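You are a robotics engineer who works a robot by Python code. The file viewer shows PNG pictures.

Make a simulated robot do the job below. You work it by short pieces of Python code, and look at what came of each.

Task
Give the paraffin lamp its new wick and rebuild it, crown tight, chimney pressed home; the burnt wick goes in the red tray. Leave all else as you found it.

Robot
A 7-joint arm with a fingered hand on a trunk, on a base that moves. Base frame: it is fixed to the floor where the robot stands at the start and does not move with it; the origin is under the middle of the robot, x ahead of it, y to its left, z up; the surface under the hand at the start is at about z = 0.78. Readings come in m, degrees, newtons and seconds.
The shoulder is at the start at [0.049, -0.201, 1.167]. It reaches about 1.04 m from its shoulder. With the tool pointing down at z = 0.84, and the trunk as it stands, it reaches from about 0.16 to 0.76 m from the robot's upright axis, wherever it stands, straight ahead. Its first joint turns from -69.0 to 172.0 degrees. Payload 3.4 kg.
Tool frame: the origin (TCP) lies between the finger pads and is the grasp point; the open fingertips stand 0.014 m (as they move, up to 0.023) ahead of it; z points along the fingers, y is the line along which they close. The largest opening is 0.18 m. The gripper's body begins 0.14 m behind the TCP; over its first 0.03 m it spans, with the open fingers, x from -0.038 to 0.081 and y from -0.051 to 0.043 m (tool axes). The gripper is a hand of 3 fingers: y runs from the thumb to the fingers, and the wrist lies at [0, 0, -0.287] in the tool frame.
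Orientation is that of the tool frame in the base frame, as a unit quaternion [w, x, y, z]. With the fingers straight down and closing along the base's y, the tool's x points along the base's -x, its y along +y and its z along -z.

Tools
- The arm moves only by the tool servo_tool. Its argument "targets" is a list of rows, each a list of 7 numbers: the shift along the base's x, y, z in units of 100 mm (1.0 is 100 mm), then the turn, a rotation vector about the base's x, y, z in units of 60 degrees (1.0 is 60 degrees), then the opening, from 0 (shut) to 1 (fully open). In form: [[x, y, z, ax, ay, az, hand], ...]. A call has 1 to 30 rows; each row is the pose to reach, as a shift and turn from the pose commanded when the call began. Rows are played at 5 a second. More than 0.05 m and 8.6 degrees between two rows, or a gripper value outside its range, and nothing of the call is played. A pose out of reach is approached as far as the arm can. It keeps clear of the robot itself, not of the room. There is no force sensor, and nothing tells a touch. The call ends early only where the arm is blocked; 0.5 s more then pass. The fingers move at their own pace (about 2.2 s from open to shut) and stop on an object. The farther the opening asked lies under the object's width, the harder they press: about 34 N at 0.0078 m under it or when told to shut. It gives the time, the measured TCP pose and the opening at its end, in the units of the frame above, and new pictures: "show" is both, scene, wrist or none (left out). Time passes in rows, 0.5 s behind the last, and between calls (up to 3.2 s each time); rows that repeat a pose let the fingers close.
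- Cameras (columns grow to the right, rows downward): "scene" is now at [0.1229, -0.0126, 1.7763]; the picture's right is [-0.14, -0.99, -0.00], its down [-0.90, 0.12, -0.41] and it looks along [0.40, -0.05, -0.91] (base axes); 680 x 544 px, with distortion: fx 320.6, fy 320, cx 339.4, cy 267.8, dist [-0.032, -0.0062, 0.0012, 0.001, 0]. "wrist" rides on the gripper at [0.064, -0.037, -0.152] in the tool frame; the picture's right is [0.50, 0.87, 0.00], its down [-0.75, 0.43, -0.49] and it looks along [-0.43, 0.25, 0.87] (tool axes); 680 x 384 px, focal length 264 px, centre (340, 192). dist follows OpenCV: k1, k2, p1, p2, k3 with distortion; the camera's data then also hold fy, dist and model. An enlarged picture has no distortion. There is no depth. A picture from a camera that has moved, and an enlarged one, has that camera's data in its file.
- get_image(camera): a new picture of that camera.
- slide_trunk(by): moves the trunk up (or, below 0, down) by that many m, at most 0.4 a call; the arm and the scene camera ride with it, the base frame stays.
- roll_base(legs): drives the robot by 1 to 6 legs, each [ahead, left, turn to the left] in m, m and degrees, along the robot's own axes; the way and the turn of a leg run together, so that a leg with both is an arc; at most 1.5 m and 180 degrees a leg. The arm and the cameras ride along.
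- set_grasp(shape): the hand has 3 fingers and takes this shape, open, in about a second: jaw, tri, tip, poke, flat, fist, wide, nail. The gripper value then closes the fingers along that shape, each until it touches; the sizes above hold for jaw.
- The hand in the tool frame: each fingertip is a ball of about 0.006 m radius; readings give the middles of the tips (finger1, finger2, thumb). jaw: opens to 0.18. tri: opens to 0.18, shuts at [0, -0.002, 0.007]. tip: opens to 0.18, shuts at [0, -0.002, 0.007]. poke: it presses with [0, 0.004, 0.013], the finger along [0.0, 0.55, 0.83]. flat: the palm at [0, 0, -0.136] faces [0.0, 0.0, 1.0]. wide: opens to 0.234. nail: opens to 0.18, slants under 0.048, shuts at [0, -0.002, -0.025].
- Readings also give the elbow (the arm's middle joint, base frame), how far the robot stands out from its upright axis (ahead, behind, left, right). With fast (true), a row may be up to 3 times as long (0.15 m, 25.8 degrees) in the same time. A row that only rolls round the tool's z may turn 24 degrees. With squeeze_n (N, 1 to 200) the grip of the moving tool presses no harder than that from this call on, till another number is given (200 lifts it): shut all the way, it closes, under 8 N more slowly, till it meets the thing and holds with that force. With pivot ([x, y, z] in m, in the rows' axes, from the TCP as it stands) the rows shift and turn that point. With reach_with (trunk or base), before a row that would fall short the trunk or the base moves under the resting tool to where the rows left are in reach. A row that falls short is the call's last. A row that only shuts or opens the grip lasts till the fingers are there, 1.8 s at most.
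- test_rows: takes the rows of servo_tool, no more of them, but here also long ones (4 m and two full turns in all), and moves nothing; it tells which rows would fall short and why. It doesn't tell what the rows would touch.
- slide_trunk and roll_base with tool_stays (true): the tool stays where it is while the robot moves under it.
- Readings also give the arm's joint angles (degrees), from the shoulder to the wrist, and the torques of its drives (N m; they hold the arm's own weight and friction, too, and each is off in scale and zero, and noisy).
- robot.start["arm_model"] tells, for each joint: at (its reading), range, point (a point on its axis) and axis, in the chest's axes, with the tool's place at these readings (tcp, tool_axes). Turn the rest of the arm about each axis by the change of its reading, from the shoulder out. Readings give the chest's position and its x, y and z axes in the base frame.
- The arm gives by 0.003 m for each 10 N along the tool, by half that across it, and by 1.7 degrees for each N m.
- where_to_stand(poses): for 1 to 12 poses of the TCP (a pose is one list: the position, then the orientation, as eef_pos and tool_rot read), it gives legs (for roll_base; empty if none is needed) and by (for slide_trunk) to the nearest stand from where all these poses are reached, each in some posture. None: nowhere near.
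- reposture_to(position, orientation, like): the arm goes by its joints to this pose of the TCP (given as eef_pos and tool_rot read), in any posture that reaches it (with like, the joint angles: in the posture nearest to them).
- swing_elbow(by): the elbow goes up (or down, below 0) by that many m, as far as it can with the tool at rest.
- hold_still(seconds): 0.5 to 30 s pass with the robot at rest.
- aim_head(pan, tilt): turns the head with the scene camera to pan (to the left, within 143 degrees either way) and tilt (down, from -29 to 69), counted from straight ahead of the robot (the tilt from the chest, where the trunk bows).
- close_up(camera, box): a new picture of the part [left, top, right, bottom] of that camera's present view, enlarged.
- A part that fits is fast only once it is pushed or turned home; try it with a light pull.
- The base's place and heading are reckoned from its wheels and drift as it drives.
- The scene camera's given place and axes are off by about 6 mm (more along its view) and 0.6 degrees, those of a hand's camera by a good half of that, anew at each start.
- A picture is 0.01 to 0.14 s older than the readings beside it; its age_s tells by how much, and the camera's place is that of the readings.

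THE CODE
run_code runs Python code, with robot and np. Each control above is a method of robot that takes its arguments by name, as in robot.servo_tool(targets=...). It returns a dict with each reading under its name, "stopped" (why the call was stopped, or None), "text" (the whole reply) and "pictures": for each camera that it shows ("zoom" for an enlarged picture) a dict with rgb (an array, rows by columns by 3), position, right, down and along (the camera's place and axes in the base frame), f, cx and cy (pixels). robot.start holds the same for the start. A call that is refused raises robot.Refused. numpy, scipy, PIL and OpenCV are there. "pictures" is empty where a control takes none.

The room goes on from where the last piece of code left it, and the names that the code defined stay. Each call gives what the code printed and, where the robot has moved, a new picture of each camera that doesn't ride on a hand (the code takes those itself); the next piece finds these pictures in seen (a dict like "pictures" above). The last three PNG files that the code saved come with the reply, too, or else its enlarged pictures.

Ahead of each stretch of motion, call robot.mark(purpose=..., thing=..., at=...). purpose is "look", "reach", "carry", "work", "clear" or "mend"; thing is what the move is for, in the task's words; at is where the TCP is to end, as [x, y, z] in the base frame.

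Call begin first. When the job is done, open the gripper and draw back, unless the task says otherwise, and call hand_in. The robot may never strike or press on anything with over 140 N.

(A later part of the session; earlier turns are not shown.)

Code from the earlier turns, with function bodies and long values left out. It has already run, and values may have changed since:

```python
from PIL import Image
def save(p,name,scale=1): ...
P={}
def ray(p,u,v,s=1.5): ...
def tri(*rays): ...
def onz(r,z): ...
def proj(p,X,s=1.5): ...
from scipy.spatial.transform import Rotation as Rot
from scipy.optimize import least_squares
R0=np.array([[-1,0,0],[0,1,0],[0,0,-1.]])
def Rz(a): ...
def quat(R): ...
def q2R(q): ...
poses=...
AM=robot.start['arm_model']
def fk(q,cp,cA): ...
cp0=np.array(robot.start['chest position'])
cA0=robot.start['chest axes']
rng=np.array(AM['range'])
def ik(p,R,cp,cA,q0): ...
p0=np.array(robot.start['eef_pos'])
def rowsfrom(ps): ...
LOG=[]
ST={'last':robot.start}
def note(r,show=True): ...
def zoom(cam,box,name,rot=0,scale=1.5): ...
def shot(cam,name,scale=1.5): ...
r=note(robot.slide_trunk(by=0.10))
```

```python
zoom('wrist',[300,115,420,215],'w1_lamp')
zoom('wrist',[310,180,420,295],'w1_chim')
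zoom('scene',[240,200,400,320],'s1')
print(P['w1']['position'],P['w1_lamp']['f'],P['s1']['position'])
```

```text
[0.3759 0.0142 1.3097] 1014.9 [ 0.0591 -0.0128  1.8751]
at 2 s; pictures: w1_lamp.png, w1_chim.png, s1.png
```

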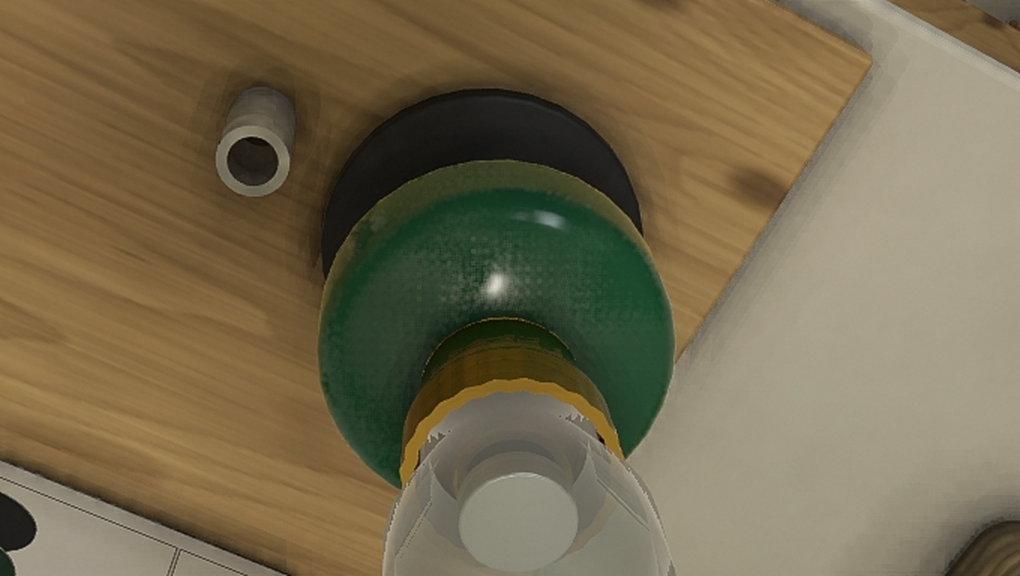

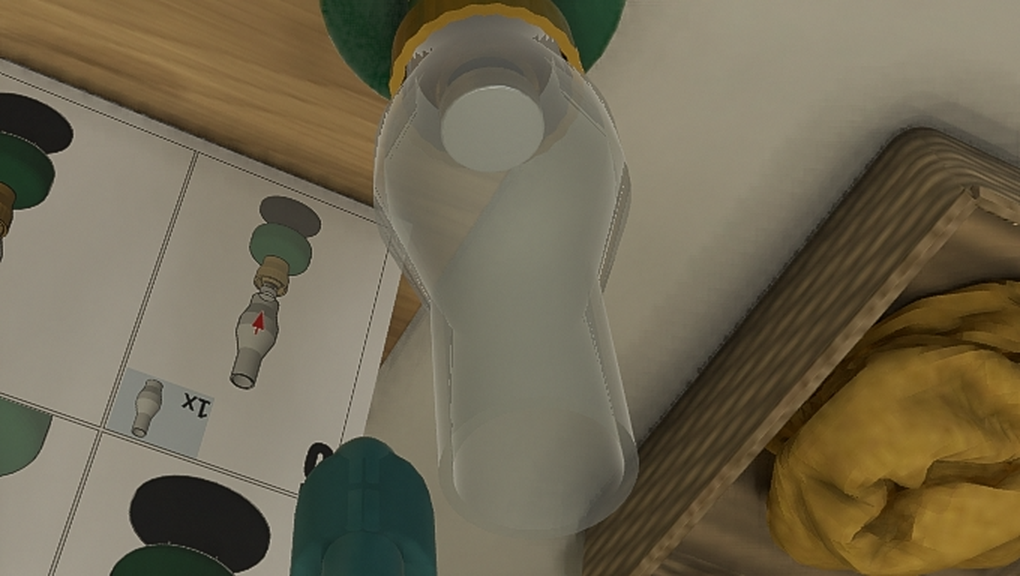

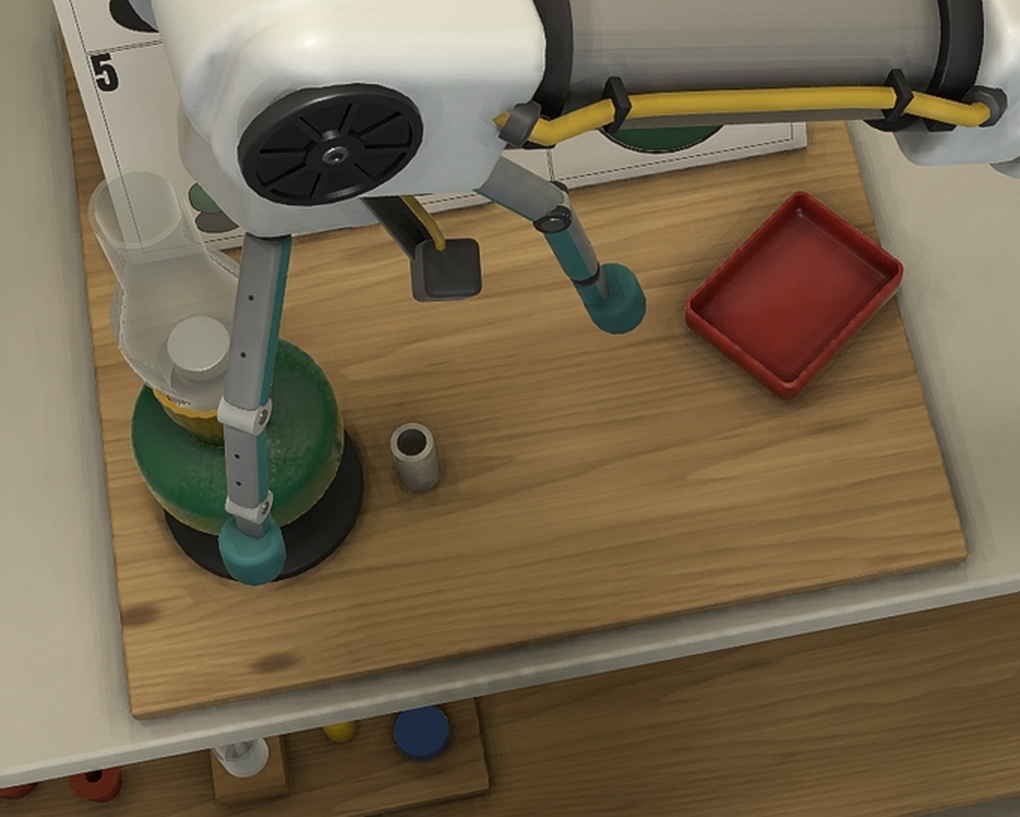

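```python
OBS={
'spr':[('s_lamp',361,371),('w_chim',481,86),('w1_chim',492,128),('w1_lamp',519,522),('s1',198,344)],
'wick':[('s_lamp',704,520),('w_lamp',268,146),('w1_lamp',253,160),('s1',412,442)],
'chim':[('s_lamp',254,156),('w_chim',547,552),('w1_chim',538,467),('s1',135,211)],
'corner':[('s_board',128,616),('w_lamp',887,41),('w1_lamp',873,62),('s1',134,714)],
'knot':[('s_board',135,458),('w_lamp',772,158),('w1_lamp',757,187),('s1',136,613)],
'knot2':[('w0',589,191),('w1',577,169),('s1',274,662)],
'trayL':[('s_tray',232,240),('w_tray',652,371),('s1',687,303),('w1',330,195)],
}
for k,o in OBS.items():
    ws=[ray(P[n],u,v) for n,u,v in o if n[0]=='w']
    print(k,'wrist only',tri(*ws),'all',tri(*[ray(P[n],u,v) for n,u,v in o]))
def iswrist(p): return np.linalg.norm(np.array(p['position'])-p['eef'])<0.25
def corr(p,xw,xs):
    x=xw if iswrist(p) else xs
    A=np.array([p['right'],p['down'],p['along']]).T
    A2=A@Rot.from_rotvec(x[3:]).as_matrix()
    q=dict(p);q['position']=np.array(p['position'])+A@x[:3];q['right'],q['down'],q['along']=A2.T
    return q
def BA(OBS,extra=None):
    keys=list(OBS)
    X0=np.array([tri(*[ray(P[n],u,v) for n,u,v in OBS[k]])[0] for k in keys])
    def f(x):
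        xw,xs=x[:6],x[6:12];X=x[12:].reshape(-1,3);res=[]
        for k,Xk in zip(keys,X):
            for n,u,v in OBS[k]:
                q=corr(P[n],xw,xs);o,d=ray(q,u,v);e=Xk-o;L=e@d
                sig=np.hypot(0.0005,L*1.5/(P[n]['f']*1.5))
                res+=list((e-L*d)/sig)
        res+=list(xw[:3]/0.003)+list(xw[3:]/np.radians(0.35))+list(xs[:3]/0.006)+list(xs[3:]/np.radians(0.6))
        if extra: res+=list(extra(dict(zip(keys,X))))
        return np.array(res)
    s=least_squares(f,np.concatenate([np.zeros(12),X0.ravel()]),x_scale=0.01)
    cov=np.linalg.inv(s.jac.T@s.jac);sd=np.sqrt(np.diag(cov))
    print('cost',s.cost,'xw',s.x[:3],np.degrees(s.x[3:6]),'xs',s.x[6:9],np.degrees(s.x[9:12]))
    for i,k in enumerate(keys): print(k,s.x[12+3*i:15+3*i],sd[12+3*i:15+3*i])
    return s.x[:6],s.x[6:12],dict(zip(keys,s.x[12:].reshape(-1,3)))
XW,XS,PT=BA(OBS,lambda X:list((X['spr'][:2]-X['chim'][:2])/0.0005)+[(X['corner'][2]-X['knot'][2])/0.001,(X['knot2'][2]-X['knot'][2])/0.0003])
```

```text
spr wrist only (array([0.5385, 0.1434, 0.9891]), [0.0009, 0.0004, 0.0006]) all (array([0.533 , 0.1375, 1.0012]), [0.0019, 0.0024, 0.0015, 0.0017, 0.0023])
wick wrist only (array([0.531 , 0.0537, 0.8652]), [0.0005, 0.0005]) all (array([0.5151, 0.0473, 0.9051]), [0.0022, 0.0021, 0.0037, 0.0025])
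chim wrist only (array([0.5416, 0.1463, 1.1128]), [0.0003, 0.0003]) all (array([0.5393, 0.1418, 1.1168]), [0.0026, 0.0024, 0.0024, 0.0018])
corner wrist only (array([0.4202, 0.2259, 0.798 ]), [0.0015, 0.0015]) all (array([0.417 , 0.2155, 0.8169]), [0.0018, 0.0026, 0.0028, 0.0023])
knot wrist only (array([0.4745, 0.2178, 0.8002]), [0.0007, 0.0007]) all (array([0.4709, 0.2094, 0.8198]), [0.0002, 0.0014, 0.0012, 0.0013])
knot2 wrist only (array([0.4381, 0.1501, 0.783 ]), [0.0011, 0.0011]) all (array([0.4322, 0.137 , 0.8259]), [0.0012, 0.0025, 0.0017])
trayL wrist only (array([ 0.6026, -0.1023,  0.8438]), [0.0006, 0.0006]) all (array([ 0.6375, -0.1205,  0.7843]), [0.0009, 0.0016, 0.0037, 0.006])
cost 17.99123268826491 xw [ 0.     -0.0009 -0.0014] [-0.4266 -0.2243 -0.0817] xs [-0.0033 -0.0031  0.005 ] [-0.2269 -0.1937 -0.0281]
spr [0.5424 0.145  0.9865] [0.0034 0.0032 0.0037]
wick [0.5386 0.0545 0.8532] [0.0057 0.0034 0.0104]
chim [0.5422 0.1455 1.1148] [0.0034 0.0032 0.0031]
corner [0.4225 0.2251 0.7978] [0.0035 0.0038 0.0053]
knot [0.4787 0.2197 0.7977] [0.0037 0.0038 0.0053]
knot2 [0.4404 0.1457 0.7977] [0.0036 0.0036 0.0053]
trayL [ 0.6172 -0.1095  0.8252] [0.005  0.0036 0.0075]
at 2 s; pictures: none, as the robot has not moved
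```

```python
CMD={'p':np.array(ST['last']['eef_pos']),'R':R0.copy(),'yaw':0.0,'w':0.18}
def dense(wps,rad):
    W=[np.array(w,float) for w in wps]; out=[W[0]]
    for i in range(1,len(W)-1):
        a,b,c=W[i-1],W[i],W[i+1]
        la=np.linalg.norm((b-a)[:3]);lc=np.linalg.norm((c-b)[:3])
        ri=rad[i-1] if hasattr(rad,'__len__') else rad
        fa=min(0.5 if i>1 else 0.9,ri/max(la,1e-9));fc=min(0.5 if i<len(W)-2 else 0.9,ri/max(lc,1e-9))
        s=b+(a-b)*fa;e=b+(c-b)*fc
        for t in np.linspace(0,1,12): out.append((1-t)**2*s+2*t*(1-t)*b+t*t*e)
    out.append(W[-1]); return np.array(out)
def plan(wps,v=0.04,av=8.0,rad=0.03,ease=True,wv=0.018):
    cur=list(CMD['p'])+[CMD['yaw'],CMD['w']]
    D=dense([cur]+[list(w) for w in wps],rad)
    d=np.diff(D,axis=0)
    L=np.maximum(np.maximum(np.linalg.norm(d[:,:3],axis=1)/v,np.abs(d[:,3])/av),np.abs(d[:,4])/wv)+1e-9
    S=np.concatenate([[0],np.cumsum(L)]);T=S[-1]
    if ease and T>1:
        n=int(np.ceil(T+1.5)); 
        while True:
            k=np.arange(n); sp=np.minimum(1,np.minimum((k+1)/2.2,(n-k)/2.8))
            if sp.sum()>=T: break
            n+=1
        s=np.cumsum(sp)/sp.sum()*T
    else:
        n=max(1,int(np.ceil(T-1e-6))); s=np.linspace(0,T,n+1)[1:]
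    return np.stack([np.interp(s,S,D[:,j]) for j in range(5)],1)
def torows(Q):
    rows=[]
    for q in Q:
        rows.append([float(x) for x in (q[:3]-CMD['p'])*10]+[0.0,0.0,float((q[3]-CMD['yaw'])/60),float(np.clip(q[4]/0.18,0,1))])
    return rows
def play(Q,show=True,**kw):
    Q=np.atleast_2d(Q)
    assert len(Q)<=30,len(Q)
    r=robot.servo_tool(targets=torows(Q),**kw)
    note(r,show)
    if r['stopped'] is None:
        CMD['p']=Q[-1,:3].copy();CMD['yaw']=float(Q[-1,3]);CMD['w']=float(Q[-1,4])
    else:
        print('STOPPED',r['text'])
    if show:
        Rm=q2R(r['tool_rot']);Rc=Rz(CMD['yaw'])@R0
        print(' cmd',CMD['p'],CMD['yaw'],'err mm',(np.array(r['eef_pos'])-CMD['p'])*1000,'rot err',np.degrees(Rot.from_matrix(Rm@Rc.T).as_rotvec()))
    return r
def go(wps,v=0.04,av=8.0,rad=0.03,ease=True,wv=0.018,**kw):
    return play(plan(wps,v,av,rad,ease,wv),**kw)
def tipcirc(r=None):
    r=r or ST['last'];T=np.array(r['fingertips'])
    A=np.c_[2*T[:,:2],np.ones(3)];x=np.linalg.solve(A,(T[:,:2]**2).sum(1))
    c=np.array([x[0],x[1],T[:,2].mean()]);rad=np.sqrt(x[2]+x[0]**2+x[1]**2)
    return c,rad,np.array(r['eef_pos'])+q2R(r['tool_rot'])@c
p=corr(P['w1_chim'],XW,XS)
print('chim OD',np.linalg.norm(onz(ray(p,440,467),1.115)-onz(ray(p,638,467),1.115)))
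LX,LY=0.542,0.1455
Q=plan([[LX,LY,1.152,0,0.095]]);print(Q)
robot.mark(purpose='reach',thing='chimney',at=[LX,LY,1.09])
r=play(Q)
shot('wrist','w2');zoom('wrist',[260,100,420,300],'w2_z')
```

```text
chim OD 0.04109462811518439
[[0.4488 0.0586 1.1567 0.     0.1729]
 [0.4658 0.0745 1.1558 0.     0.1587]
 [0.4845 0.0919 1.1549 0.     0.143 ]
 [0.5032 0.1094 1.1539 0.     0.1274]
 [0.522  0.1268 1.153  0.     0.1118]
 [0.5353 0.1393 1.1523 0.     0.1006]
 [0.542  0.1455 1.152  0.     0.095 ]]
t 4.0 stop None p [0.5411, 0.1449, 1.1521] q [-0.001, 0.0, 1.0, 0.0] w 0.0935
 tips [[0.0466, 0.0262, 0.0083], [-0.046, 0.0265, 0.0077], [-0.0002, -0.0535, 0.0081]] 
 J [105.8, 2.8, -81.5, 83.9, 103.5, -100.5, -6.6] tq [25.49, 2.54, 10.66, -1.68, -0.82, 0.15, 0.04] base [0.002, -0.0021, 0.2] chest [0.0121, -0.003, 1.2699]
 cmd [0.542  0.1455 1.152 ] 0.0 err mm [-0.9 -0.6  0.1] rot err [0.     0.1146 0.    ]
at 4 s; pictures: scene, w2.png, w2_z.png
```

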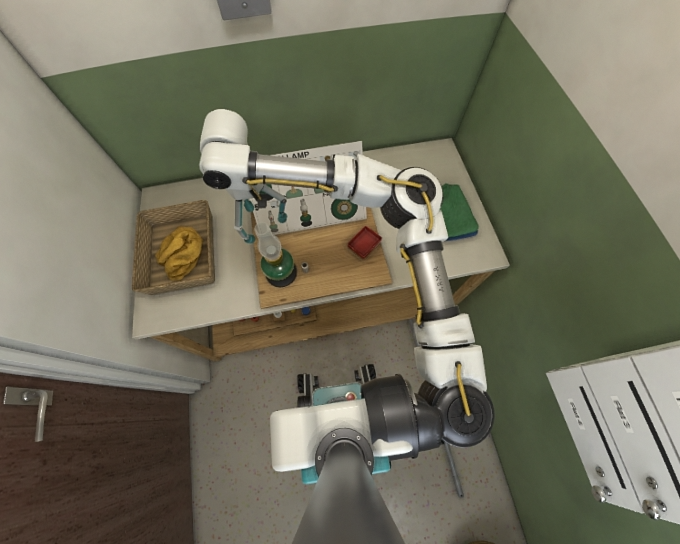

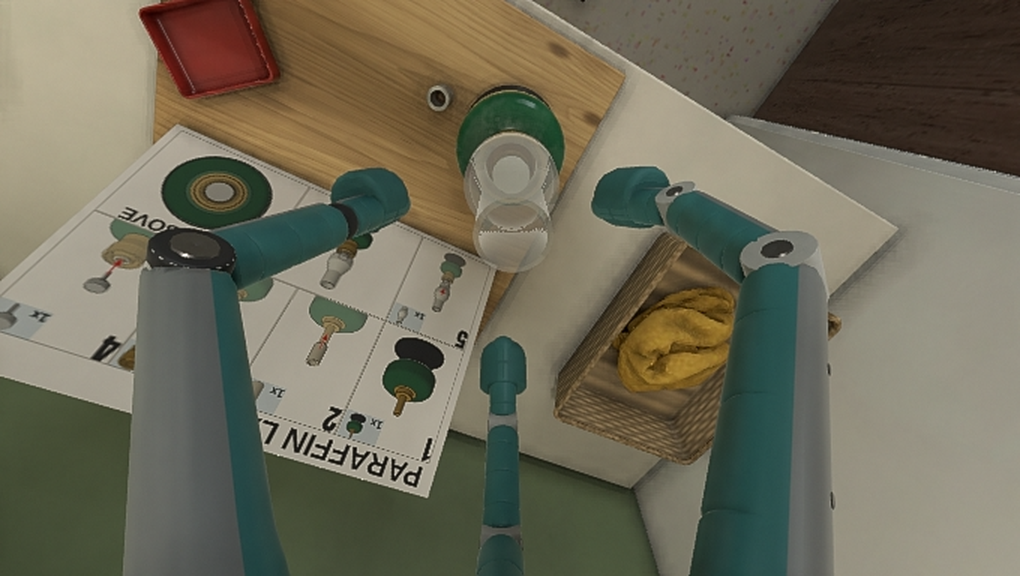

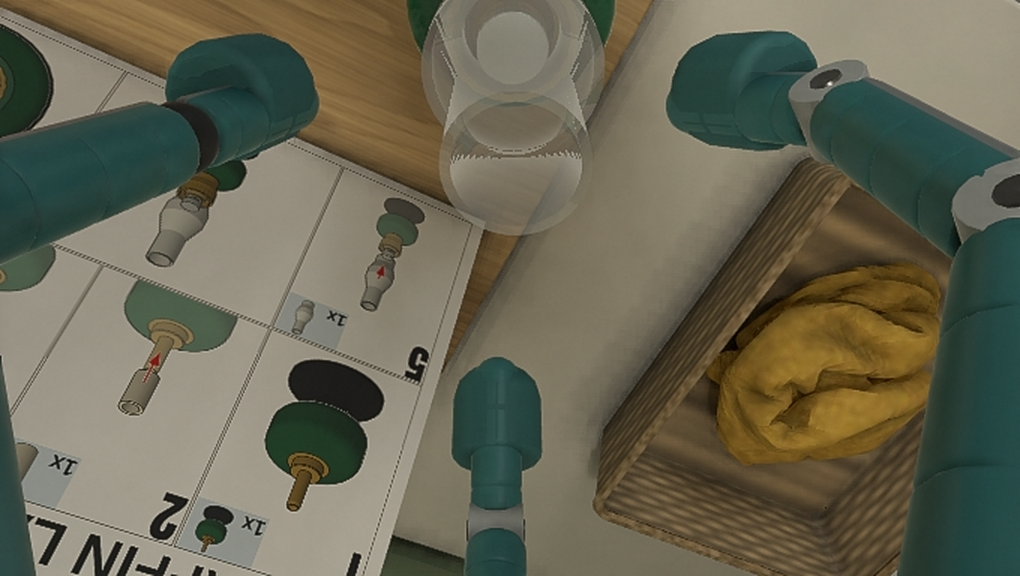

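```python
zoom('wrist',[270,40,430,190],'w2_l')
zoom('scene',[215,170,328,260],'s2')
zoom('wrist',[80,0,200,100],'w2_t')
```

```text
at 4 s; pictures: w2_l.png, s2.png, w2_t.png
```

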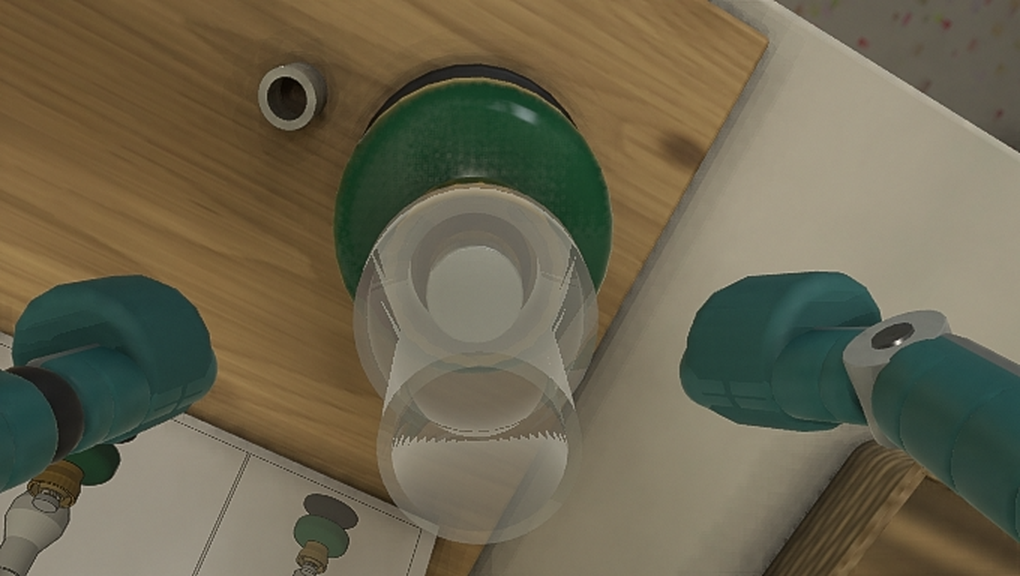

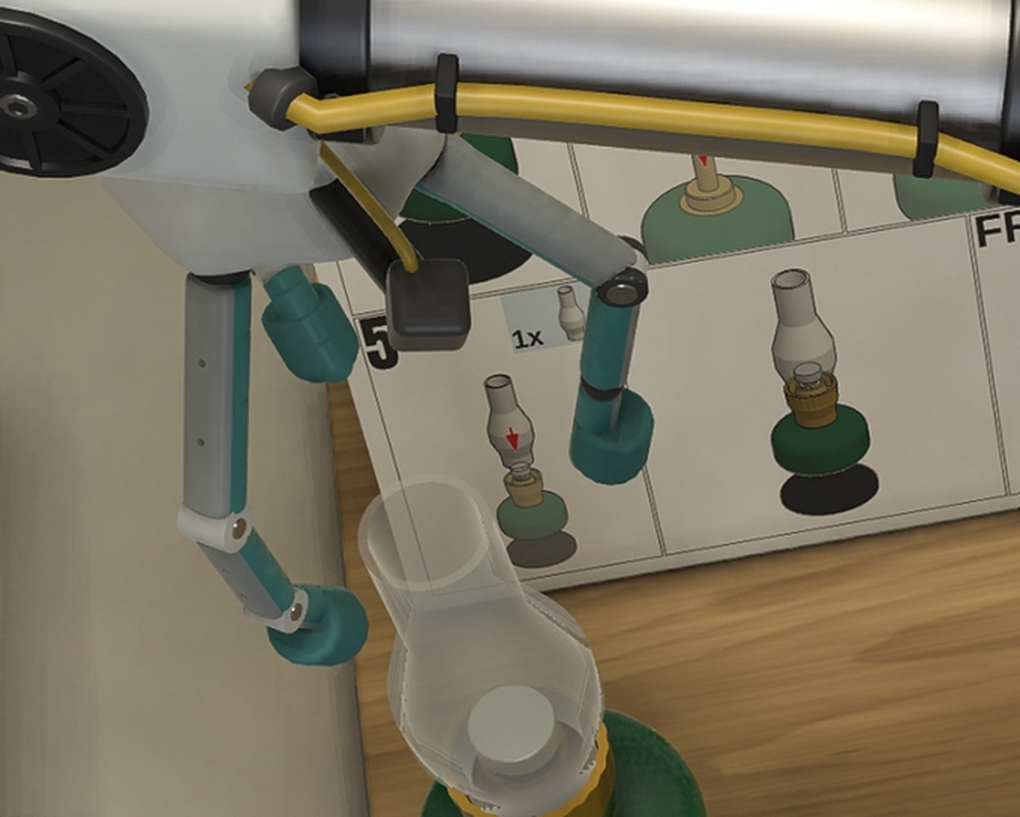

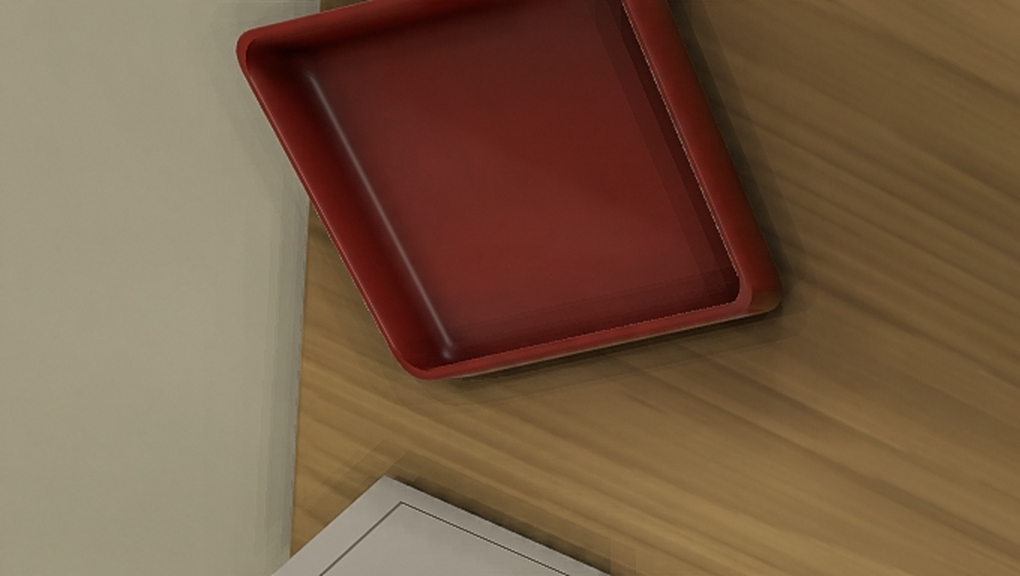

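```python
OBS['spr']+=[('w2_l',475,294),('s2',512,725)]
OBS['wick']+=[('w2_l',287,97)]
OBS['chim']+=[('w2_l',479,447),('s2',428,533)]
OBS['corner']+=[('w2_l',769,41)]
OBS['knot']+=[('w2_l',679,148)]
OBS['knot2']+=[('w2',560,50)]
OBS['trayL']+=[('w2_t',748,303)]
OBS['trayF']=[('w2_t',420,378),('s1',802,192)]
OBS['trayR']=[('w2_t',238,42),('s1',903,268),('w_tray',276,207)]
OBS['cardBR']=[('w2_t',385,476),('s1',806,147)]
OBS['cardTL']=[('w2',428,497),('w1',466,559)]
T2=np.array(ST['last']['fingertips'])
TANG=[('w2_l',217,364,T2[0]),('w2_l',681,368,T2[2]),('w2_z',497,357,T2[1])]
CENT=[('w2_z',497,374,T2[1])]
def BA(OBS,extra=None,pr=True):
    keys=list(OBS)
    X0=np.array([tri(*[ray(P[n],u,v) for n,u,v in OBS[k]])[0] for k in keys])
    views=sorted({tuple(P[n]['eef']) for k in keys for n,_,_ in OBS[k] if iswrist(P[n])})
    vi={v:i for i,v in enumerate(views)};nv=len(views)
    def f(x):
        xw,xs,rb=x[:6],x[6:12],x[12];dv=x[13:13+6*nv].reshape(-1,6);X=x[13+6*nv:].reshape(-1,3);res=[];C={}
        for k,Xk in zip(keys,X):
            for n,u,v in OBS[k]:
                if n not in C:
                    C[n]=corr(P[n],xw+(dv[vi[tuple(P[n]['eef'])]] if iswrist(P[n]) else 0),xs)
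                o,d=ray(C[n],u,v);e=Xk-o;L=e@d
                sig=np.hypot(0.0002 if iswrist(P[n]) else 0.001,L*(3 if k.startswith(('knot','tray')) else 1.5)/(P[n]['f']*1.5))
                res+=list((e-L*d)/sig)
        for n,u,v,t in TANG:
            o,d=ray(corr(P[n],xw,xs),u,v);c=P[n]['eef']+P[n]['R']@t
            res.append((np.linalg.norm(np.cross(c-o,d))-rb)/0.0004)
        for n,u,v,t in CENT:
            q=corr(P[n],xw,xs);o,d=ray(q,u,v);c=P[n]['eef']+P[n]['R']@t;e=c-o
            res.append(((e-(e@d)*d)@q['right'])/0.0004)
        res.append((rb-0.006)/0.0005)
        res+=list(xw[:3]/0.003)+list(xw[3:]/np.radians(0.35))+list(xs[:3]/0.006)+list(xs[3:]/np.radians(0.6))
        res+=list((dv[:,:3]/0.0004).ravel())+list((dv[:,3:]/np.radians(0.1)).ravel())
        if extra: res+=list(extra(dict(zip(keys,X))))
        return np.array(res)
    s=least_squares(f,np.concatenate([np.zeros(12),[0.006],np.zeros(6*nv),X0.ravel()]),x_scale=0.01)
    cov=np.linalg.inv(s.jac.T@s.jac);sd=np.sqrt(np.diag(cov));o=13+6*nv
    if pr:
        print('cost',round(s.cost,1),'xw',s.x[:3],np.degrees(s.x[3:6]),'xs',s.x[6:9],np.degrees(s.x[9:12]),'rb',s.x[12])
        for i,k in enumerate(keys): print(k,s.x[o+3*i:o+3+3*i],sd[o+3*i:o+3+3*i])
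    return s.x[:6],s.x[6:12],dict(zip(keys,s.x[o:].reshape(-1,3)))
ex=lambda X:list((X['spr'][:2]-X['chim'][:2])/0.0005)+[(X['corner'][2]-X['knot'][2])/0.001,(X['knot2'][2]-X['knot'][2])/0.0003,(X['trayL'][2]-X['trayF'][2])/0.001,(X['trayR'][2]-X['trayF'][2])/0.001]
XW,XS,PT=BA(OBS,ex)
```

```text
cost 4536.8 xw [-0.0004 -0.0223  0.1384] [-0.2237  0.3279 -0.2947] xs [-0.0074  0.0215  0.0755] [-0.3058 -1.0723  0.1116] rb 0.042342702233710415
spr [0.5895 0.1771 0.8404] [0.0018 0.0014 0.0028]
wick [0.592  0.0844 0.6815] [0.0024 0.0017 0.0043]
chim [0.5891 0.1767 0.9756] [0.0018 0.0012 0.0022]
corner [0.4625 0.2685 0.6274] [0.0022 0.0023 0.0045]
knot [0.5226 0.2618 0.6275] [0.0024 0.0023 0.0046]
knot2 [0.4818 0.1823 0.6275] [0.0028 0.0025 0.0046]
trayL [ 0.6792 -0.0967  0.6456] [0.0031 0.0022 0.0053]
trayF [ 0.7509 -0.1804  0.6455] [0.0037 0.0029 0.0052]
trayR [ 0.6858 -0.2381  0.6457] [0.0034 0.0032 0.0053]
cardBR [ 0.795  -0.1941  0.6291] [0.0043 0.0033 0.0066]
cardTL [0.9149 0.2645 0.916 ] [0.0182 0.0073 0.0114]
at 4 s; pictures: none, as the robot has not moved
```

```python
TANG=[('w2_l',217,364,T2[2]),('w2_l',681,368,T2[0]),('w2_z',497,357,T2[1])]
XW,XS,PT=BA(OBS,ex)
print(proj(P['w2_z'],P['w2_z']['eef']+T2@P['w2_z']['R'].T),proj(corr(P['w2_z'],XW,XS),P['w2_z']['eef']+T2@P['w2_z']['R'].T))
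```

```text
cost 17.1 xw [ 0.0026 -0.0003 -0.0071] [-0.0895  0.1333 -0.1512] xs [-0.0033 -0.0014 -0.0033] [-0.3754 -0.296  -0.0381] rb 0.006934929418664912
spr [0.538  0.1483 0.9886] [0.0011 0.0009 0.0025]
wick [0.5369 0.0583 0.8459] [0.0017 0.0011 0.0039]
chim [0.5377 0.1484 1.1184] [0.0011 0.0008 0.002 ]
corner [0.4155 0.2283 0.8023] [0.0014 0.0017 0.004 ]
knot [0.4712 0.2218 0.8024] [0.0016 0.0018 0.0041]
knot2 [0.4331 0.1487 0.8024] [0.0021 0.002  0.0041]
trayL [ 0.6137 -0.1075  0.8232] [0.0025 0.0017 0.0048]
trayF [ 0.6804 -0.1855  0.8231] [0.003  0.0025 0.0048]
trayR [ 0.6194 -0.2384  0.8233] [0.0027 0.0028 0.0048]
cardBR [ 0.72   -0.1976  0.81  ] [0.0036 0.003  0.0061]
cardTL [0.836  0.2254 1.0701] [0.0157 0.0062 0.0099]
[[721.77    87.9268]
 [507.8024 386.9551]
 [290.5311  91.8814]] [[699.9556  96.1184]
 [496.3498 382.7504]
 [286.5149  98.6064]]
at 4 s; pictures: none, as the robot has not moved
```

```python
LX,LY=0.539,0.1475
robot.mark(purpose='reach',thing='chimney',at=[LX,LY,1.098])
Q=plan([[LX,LY,1.13,0,0.075],[LX,LY,1.098,0,0.06]],v=0.02,rad=0.01)
Q=np.vstack([Q,[LX,LY,1.098,0,0.0]])
r=play(Q,squeeze_n=8)
print(tipcirc())
zoom('wrist',[260,130,420,290],'w3_z')
zoom('scene',[215,180,328,270],'s3')
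```

```text
t 7.8 stop None p [0.5373, 0.15, 1.0986] q [-0.001, 0.0, 1.0, 0.0] w 0.0367
 tips [[0.0213, 0.0119, 0.0072], [-0.0242, 0.0147, 0.0073], [-0.0003, -0.0223, 0.0078]] 
 J [101.5, 3.4, -83.9, 87.6, 99.7, -97.1, -4.6] tq [25.63, 0.65, 11.7, -1.68, -0.73, 0.14, -0.1] base [0.002, -0.0021, 0.2] chest [0.0122, -0.0031, 1.2699]
 cmd [0.539  0.1475 1.098 ] 0.0 err mm [-1.7  2.5  0.6] rot err [0.     0.1146 0.    ]
(array([-0.0021,  0.0028,  0.0074]), np.float64(0.025121614248250445), array([0.5394, 0.1528, 1.0912]))
at 8 s; pictures: scene, w3_z.png, s3.png
```

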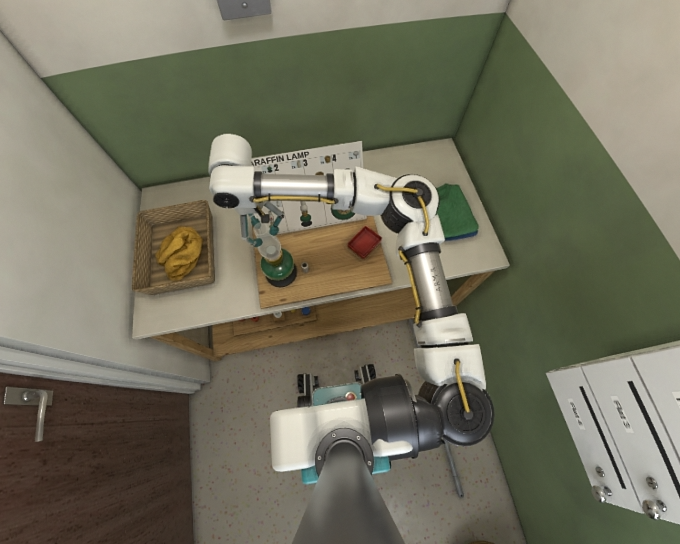

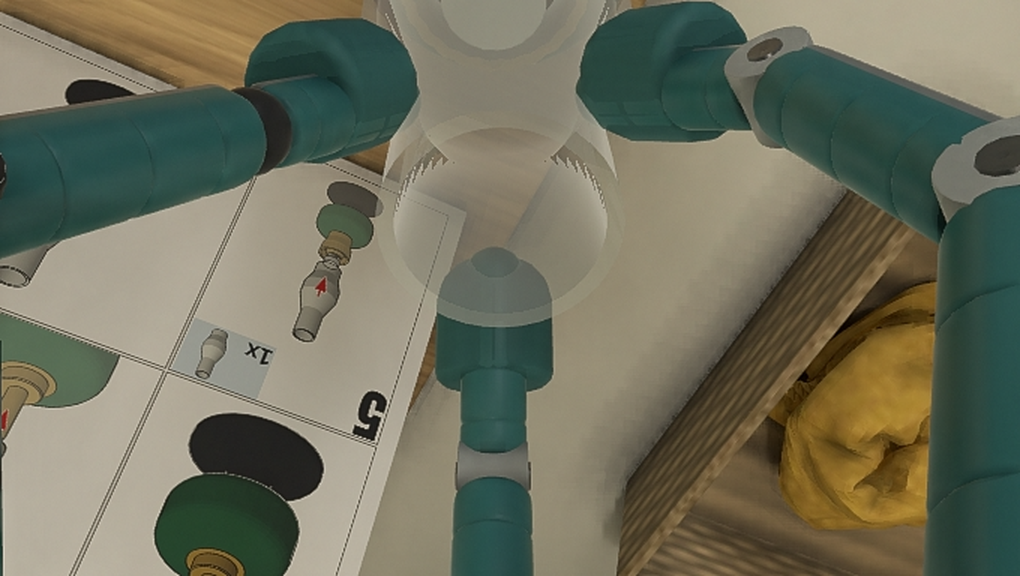

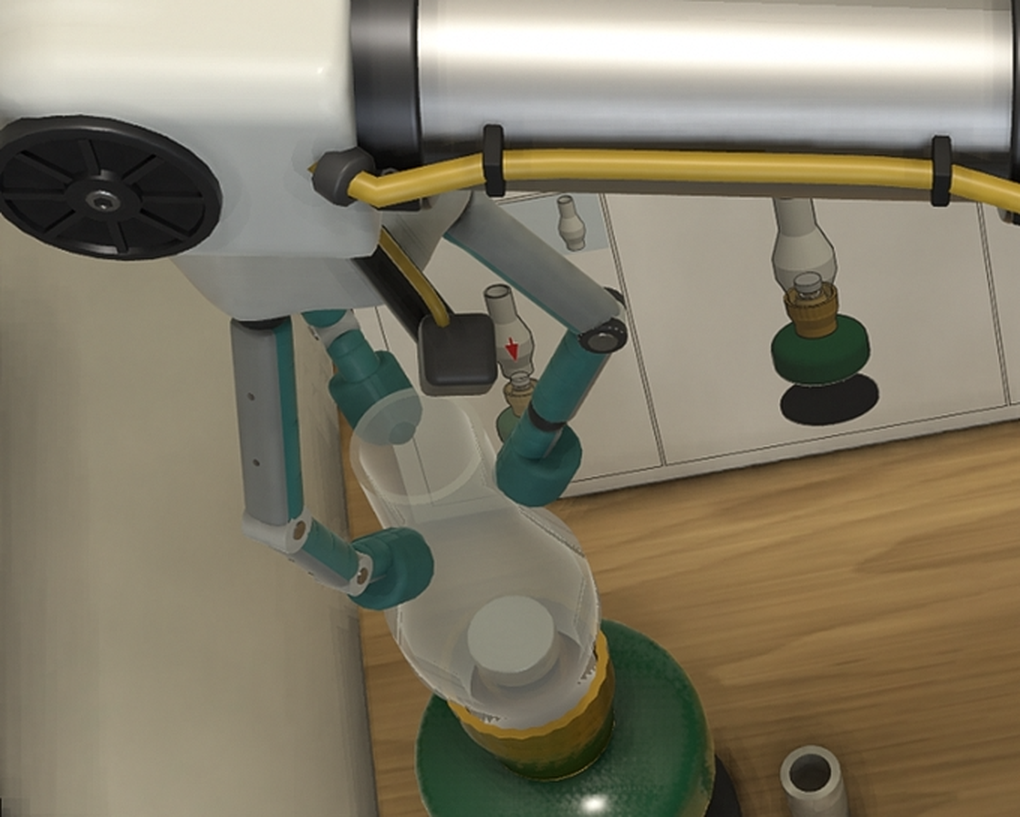

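```python
CMD['w']=0.0
robot.mark(purpose='work',thing='chimney',at=[LX,LY,1.118])
Q=np.array([[LX,LY,z,0,0] for z in [1.098,1.098,1.100,1.103,1.107,1.111,1.115,1.118]])
r=play(Q,squeeze_n=28)
print(tipcirc())
zoom('wrist',[260,70,420,280],'w4_z')
zoom('scene',[215,200,328,290],'s4')
```

```text
t 10.0 stop None p [0.5369, 0.1506, 1.1207] q [-0.001, 0.0, 1.0, 0.0] w 0.0374
 tips [[0.0207, 0.0125, 0.0065], [-0.0234, 0.0152, 0.0068], [-0.0005, -0.0175, 0.0045]] 
 J [102.6, 2.9, -82.9, 86.3, 100.8, -98.3, -5.1] tq [26.26, 1.49, 11.84, -1.62, -0.77, 0.03, 0.06] base [0.002, -0.0021, 0.2] chest [0.0124, -0.0021, 1.273]
 cmd [0.539  0.1475 1.118 ] 0.0 err mm [-2.1  3.1  2.7] rot err [0.     0.1146 0.    ]
(array([-0.0018,  0.0059,  0.0059]), np.float64(0.023471805717479262), array([0.5387, 0.1565, 1.1148]))
at 10 s; pictures: scene, w4_z.png, s4.png
```

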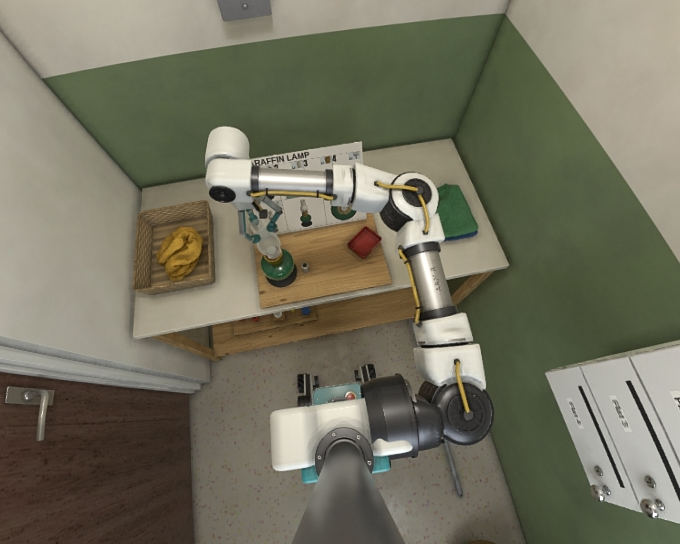

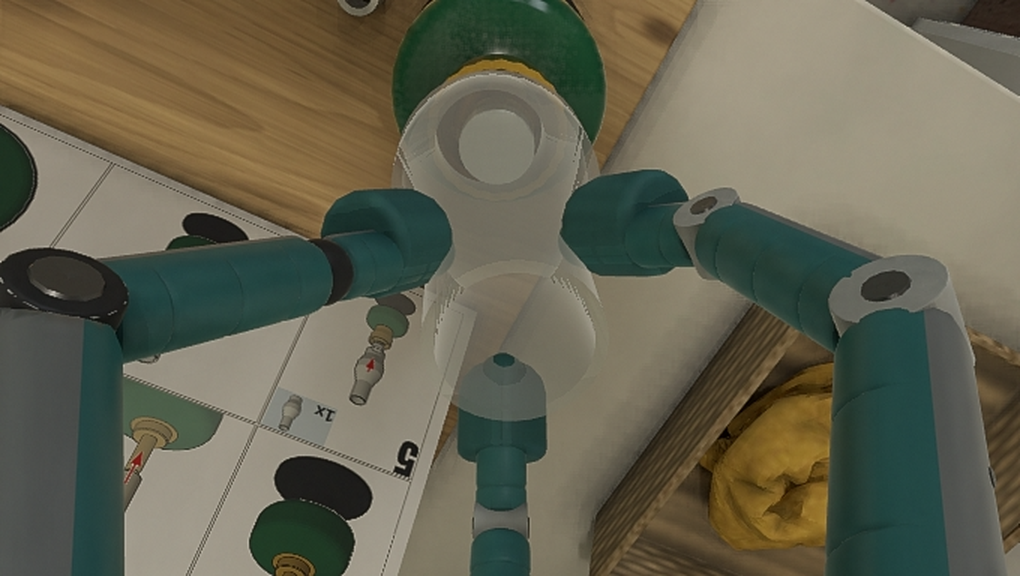

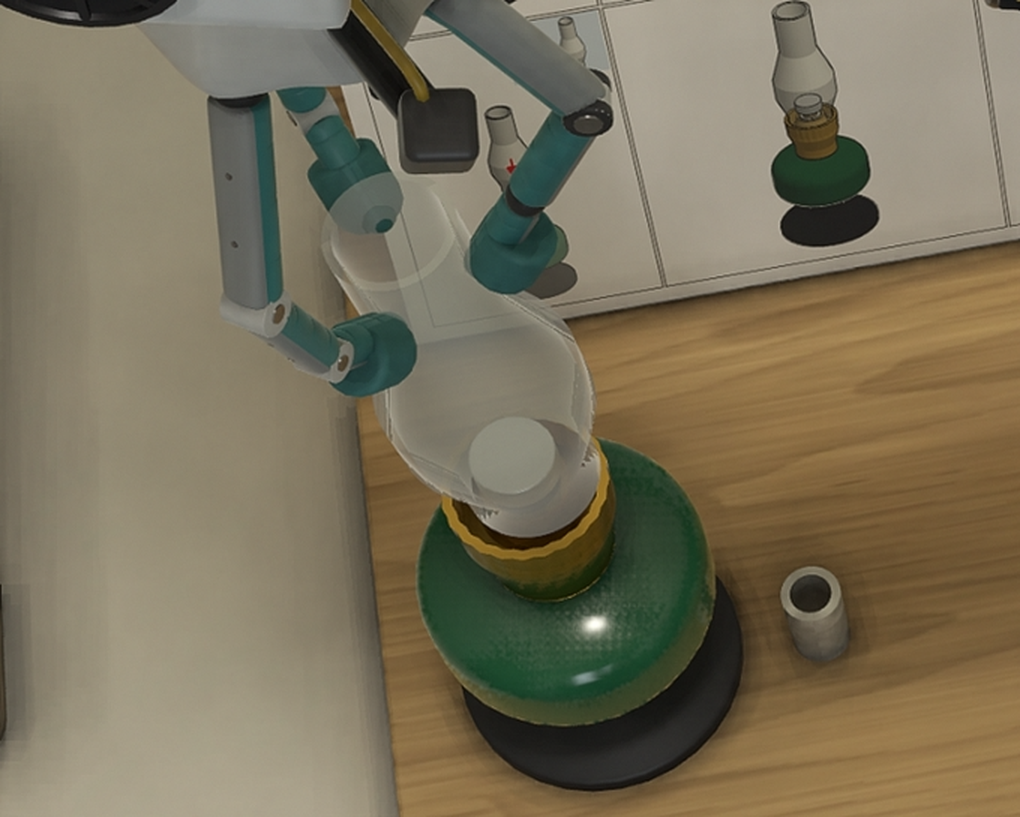

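```python
zoom('wrist',[290,90,390,170],'w4_a')
zoom('wrist',[290,160,390,240],'w4_b')
shot('wrist','w4')
print(r['text'])
```

```text
time: 10.0
eef_pos: [0.5369, 0.1506, 1.1207]
tool_rot: [-0.001, 0.0, 1.0, 0.0]
gripper_width: 0.0374
shape: jaw
fingertips: [[0.0207, 0.0125, 0.0065], [-0.0234, 0.0152, 0.0068], [-0.0005, -0.0175, 0.0045]]
joint angles: [102.6, 2.9, -82.9, 86.3, 100.8, -98.3, -5.1]
joint torques: [26.26, 1.49, 11.84, -1.62, -0.77, 0.03, 0.06]
elbow: [0.4034, -0.1897, 1.3538]
joints allow a turn about the tool's z of: [210.0, -160.0]
trunk travel left (down, up): [-0.375, 0.167]
robot x, y, heading: [0.002, -0.0021, 0.2]
stands out: [0.605, 0.256, 0.239, 0.27]
chest position: [0.0124, -0.0021, 1.273]
chest axes: [[0.9997, 0.0, -0.0259], [0.0, 1.0, 0.0014], [0.0259, -0.0014, 0.9997]]
head pan, tilt: [-7.8, 65.7]
at 10 s; pictures: w4_a.png, w4_b.png, w4.png
```

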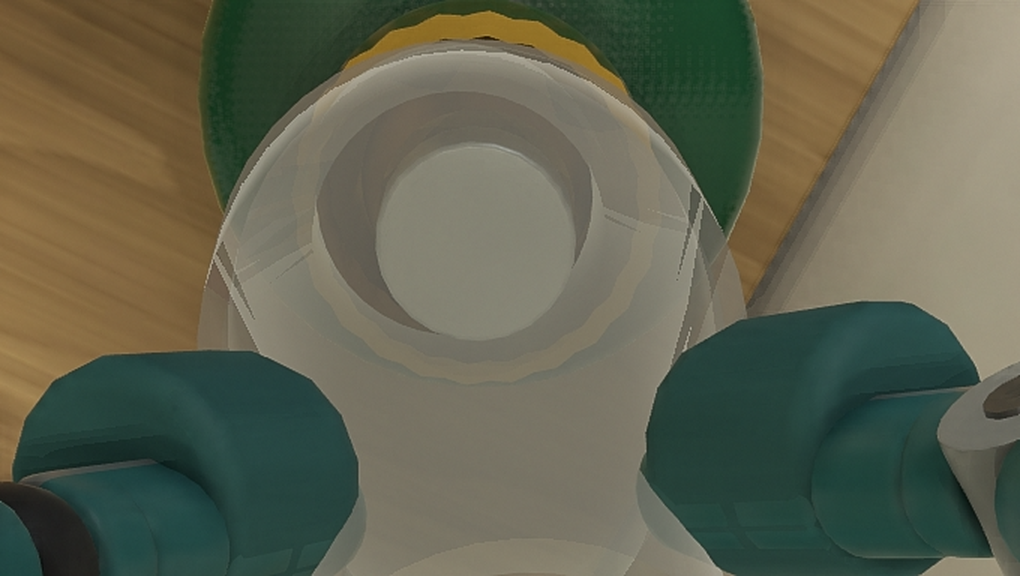

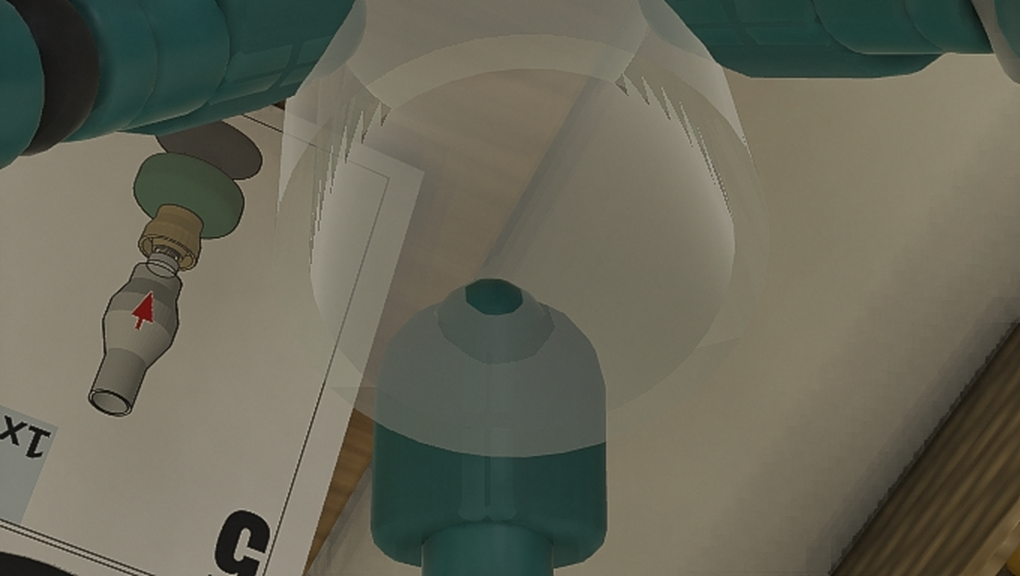

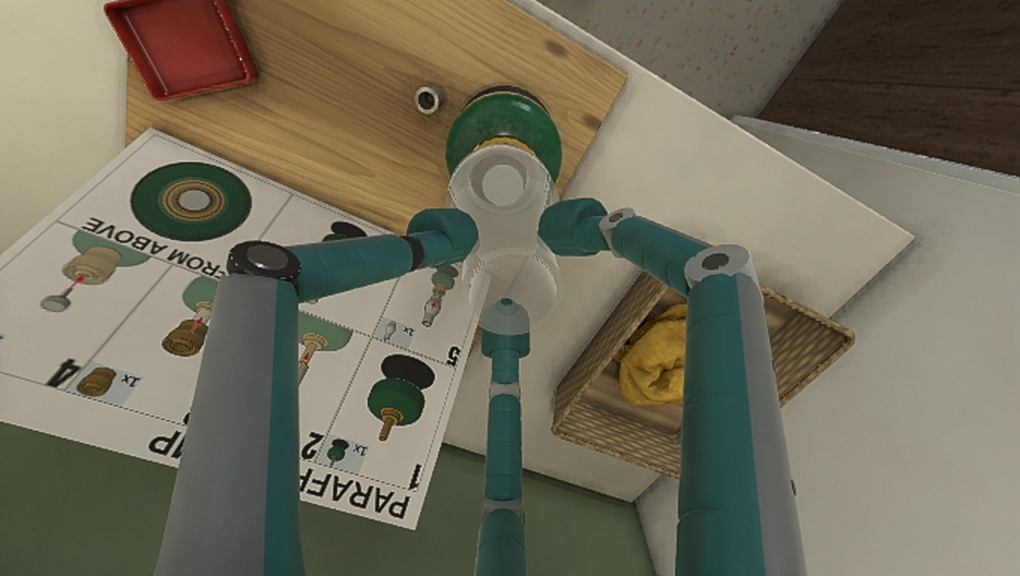

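```python
OBS['spr']+=[('w4_a',475,243)]
OBS['wick']+=[('w4',426,99)]
OBS['corner']+=[('w4',627,72)]
OBS['knot2']+=[('w4',555,47)]
OBS['cardBR']+=[('w4',151,128)]
OBS['cardTL']+=[('w4',415,530)]
T4=np.array(ST['last']['fingertips'])
TANG=[]
CENT=[('w2_z',497,374,T2[1]),('w4_b',494,320,T4[1])]
XW,XS,PT=BA(OBS,ex)
def circfit(name,pts,z):
    p=corr(P[name],XW,XS)
    X=np.array([onz(ray(p,u,v),z) for u,v in pts])
    A=np.c_[2*X[:,:2],np.ones(len(X))];x=np.linalg.lstsq(A,(X[:,:2]**2).sum(1),rcond=None)[0]
    r=np.sqrt(x[2]+x[0]**2+x[1]**2)
    return np.array([x[0],x[1],z]),round(r,4),(np.linalg.norm(X[:,:2]-x[:2],axis=1)-r).round(4)
print('top',circfit('w4_b',[(277,240),(768,240),(522,34),(522,457),(376,422),(606,441)],1.139))
print('top in',circfit('w4_b',[(311,255),(735,240),(522,68)],1.139))
for z in [0.96,0.97,0.98]:
    print('bot',circfit('w4_a',[(317,210),(592,210),(460,92),(400,326),(340,145),(560,130)],z))
print('spr',circfit('w4_a',[(376,243),(575,243),(475,145),(478,340)],PT['spr'][2]))
```

```text
cost 17.8 xw [ 0.0028 -0.0009 -0.0007] [-0.031   0.1401 -0.0972] xs [-0.0047 -0.0009  0.0003] [-0.3999 -0.2784 -0.0208] rb 0.006
spr [0.5407 0.1501 0.9814] [0.0026 0.0016 0.0035]
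wick [0.539  0.0596 0.8391] [0.003  0.0018 0.0044]
chim [0.5403 0.1502 1.1118] [0.0026 0.0015 0.0031]
corner [0.4173 0.2298 0.796 ] [0.0029 0.0023 0.0047]
knot [0.4731 0.2234 0.796 ] [0.003  0.0023 0.0047]
knot2 [0.4348 0.15   0.796 ] [0.0032 0.0024 0.0047]
trayL [ 0.6163 -0.1068  0.8156] [0.0036 0.0022 0.0053]
trayF [ 0.6831 -0.1852  0.8155] [0.004  0.0029 0.0053]
trayR [ 0.6219 -0.2382  0.8156] [0.0038 0.0031 0.0054]
cardBR [ 0.723  -0.1973  0.8022] [0.0045 0.0033 0.0065]
cardTL [0.8411 0.2279 1.0623] [0.0146 0.0054 0.0093]
top (array([0.5386, 0.1553, 1.139 ]), np.float64(0.0199), array([-0.0002,  0.0002, -0.    , -0.0001,  0.0004, -0.0003]))
top in (array([0.5386, 0.1556, 1.139 ]), np.float64(0.0173), array([0., 0., 0.]))
bot (array([0.5446, 0.148 , 0.96  ]), np.float64(0.0216), array([ 0.0011,  0.0007, -0.0016, -0.0011,  0.0003,  0.0004]))
bot (array([0.5423, 0.1469, 0.97  ]), np.float64(0.0209), array([ 0.0011,  0.0007, -0.0016, -0.0011,  0.0003,  0.0004]))
bot (array([0.5399, 0.1459, 0.98  ]), np.float64(0.0202), array([ 0.0011,  0.0007, -0.0015, -0.001 ,  0.0003,  0.0004]))
spr (array([0.5416, 0.1503, 0.9814]), np.float64(0.0151), array([ 0.0001,  0.0001, -0.0001, -0.0001]))
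at 10 s; pictures: none, as the robot has not moved
```

```python
CMD['t']=np.zeros(2)
def Rof(yaw,t): return Rot.from_rotvec(np.radians([t[0],t[1],0])).as_matrix()@Rz(yaw)@R0
def full(w):
    w=list(w)
    return w+list(CMD['t']) if len(w)==5 else w
def plan(wps,v=0.04,av=8.0,rad=0.03,ease=True,wv=0.018):
    cur=list(CMD['p'])+[CMD['yaw'],CMD['w']]+list(CMD['t'])
    D=dense([cur]+[full(w) for w in wps],rad)
    d=np.diff(D,axis=0)
    L=np.maximum(np.maximum(np.linalg.norm(d[:,:3],axis=1)/v,np.linalg.norm(d[:,[3,5,6]],axis=1)/av),np.abs(d[:,4])/wv)+1e-9
    S=np.concatenate([[0],np.cumsum(L)]);T=S[-1]
    if ease and T>1:
        n=int(np.ceil(T+1.0))
        while True:
            k=np.arange(n); sp=np.minimum(1,np.minimum((k+1)/2.2,(n-k)/2.8))
            if sp.sum()>=T: break
            n+=1
        s=np.cumsum(sp)/sp.sum()*T
    else:
        n=max(1,int(np.ceil(T-1e-6))); s=np.linspace(0,T,n+1)[1:]
    return np.stack([np.interp(s,S,D[:,j]) for j in range(7)],1)
def torows(Q):
    rows=[];Rc=Rof(CMD['yaw'],CMD['t'])
    for q in Q:
        rv=np.degrees(Rot.from_matrix(Rof(q[3],q[5:7])@Rc.T).as_rotvec())
        dy=q[3]-CMD['yaw'];n=np.linalg.norm(rv)
        if abs(dy)>170 and abs(rv[2]-dy)>90: rv=rv/n*(n-360)
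        rows.append([float(x) for x in (q[:3]-CMD['p'])*10]+[float(x) for x in rv/60]+[float(np.clip(q[4]/0.18,0,1))])
    return rows
def play(Q,show=True,**kw):
    Q=np.array([full(q) for q in Q],float)
    assert len(Q)<=30,len(Q)
    r=robot.servo_tool(targets=torows(Q),**kw)
    note(r,show)
    if r['stopped'] is None:
        CMD['p']=Q[-1,:3].copy();CMD['yaw']=float(Q[-1,3]);CMD['w']=float(Q[-1,4]);CMD['t']=Q[-1,5:7].copy()
    else:
        print('STOPPED',r['text'])
    if show:
        Rm=q2R(r['tool_rot']);Rc=Rof(CMD['yaw'],CMD['t'])
        print(' cmd',CMD['p'],CMD['yaw'],'err mm',(np.array(r['eef_pos'])-CMD['p'])*1000,'rot err',np.degrees(Rot.from_matrix(Rm@Rc.T).as_rotvec()))
    return r
CH=[0.497,-0.185]
Q=plan([[LX-0.001,LY+0.003,1.14,0,0],[LX-0.001,LY+0.003,1.175,0,0],[0.52,-0.02,1.165,0,0,1.4,0.7],[CH[0],CH[1],1.06,0,0,2.8,1.4],[CH[0],CH[1],0.985,0,0,2.8,1.4]],v=0.035,rad=[0.005,0.02,0.06,0.05])
print(Q)
print(robot.test_rows(targets=torows(Q))['text'])
robot.mark(purpose='carry',thing='chimney',at=[CH[0],CH[1],0.955])
r=play(Q)
print(tipcirc())
zoom('wrist',[270,90,410,240],'w5')
zoom('scene',[320,210,433,300],'s5')
```

```text
[[ 0.5383  0.1496  1.133   0.      0.      0.      0.    ]
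 [ 0.5379  0.1498  1.1633  0.      0.      0.0056  0.0028]
 [ 0.5349  0.1214  1.1733  0.      0.      0.2393  0.1196]
 [ 0.5314  0.0882  1.1713  0.      0.      0.5118  0.2559]
 [ 0.5279  0.055   1.1694  0.      0.      0.7843  0.3922]
 [ 0.5244  0.0219  1.1667  0.      0.      1.0567  0.5283]
 [ 0.5207 -0.0106  1.16    0.      0.      1.3258  0.6629]
 [ 0.5168 -0.0418  1.1485  0.      0.      1.5859  0.793 ]
 [ 0.5129 -0.0709  1.1326  0.      0.      1.8318  0.9159]
 [ 0.509  -0.0989  1.1148  0.      0.      2.0695  1.0347]
 [ 0.5051 -0.1269  1.097   0.      0.      2.3071  1.1536]
 [ 0.5013 -0.1544  1.0783  0.      0.      2.5401  1.27  ]
 [ 0.4984 -0.1752  1.0527  0.      0.      2.7171  1.3585]
 [ 0.4971 -0.1844  1.0208  0.      0.      2.7951  1.3975]
 [ 0.497  -0.185   0.9969  0.      0.      2.8     1.4   ]
 [ 0.497  -0.185   0.985   0.      0.      2.8     1.4   ]]
every row is in reach
fingertips at the last pose, as now bent (base frame): [[0.476, -0.17, 0.981], [0.519, -0.168, 0.98], [0.496, -0.201, 0.981]]
t 13.8 stop None p [0.4948, -0.181, 0.9873] q [-0.013, -0.001, 1.0, 0.025] w 0.0365
 tips [[0.0207, 0.0125, 0.0065], [-0.0234, 0.0152, 0.0068], [-0.0005, -0.0175, 0.0045]] 
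 J [92.5, 53.1, -89.0, 123.1, 93.5, -89.2, -20.1] tq [19.76, 0.36, 11.73, -0.68, -0.77, 0.16, 0.07] base [0.002, -0.0021, 0.2] chest [0.0112, -0.006, 1.2652]
 cmd [ 0.497 -0.185  0.985] 0.0 err mm [-2.2  4.   2.3] rot err [0.0654 0.0865 0.1159]
(array([-0.0018,  0.0059,  0.0059]), np.float64(0.023471805717479262), array([ 0.4965, -0.1748,  0.9816]))
at 14 s; pictures: scene, w5.png, s5.png
```

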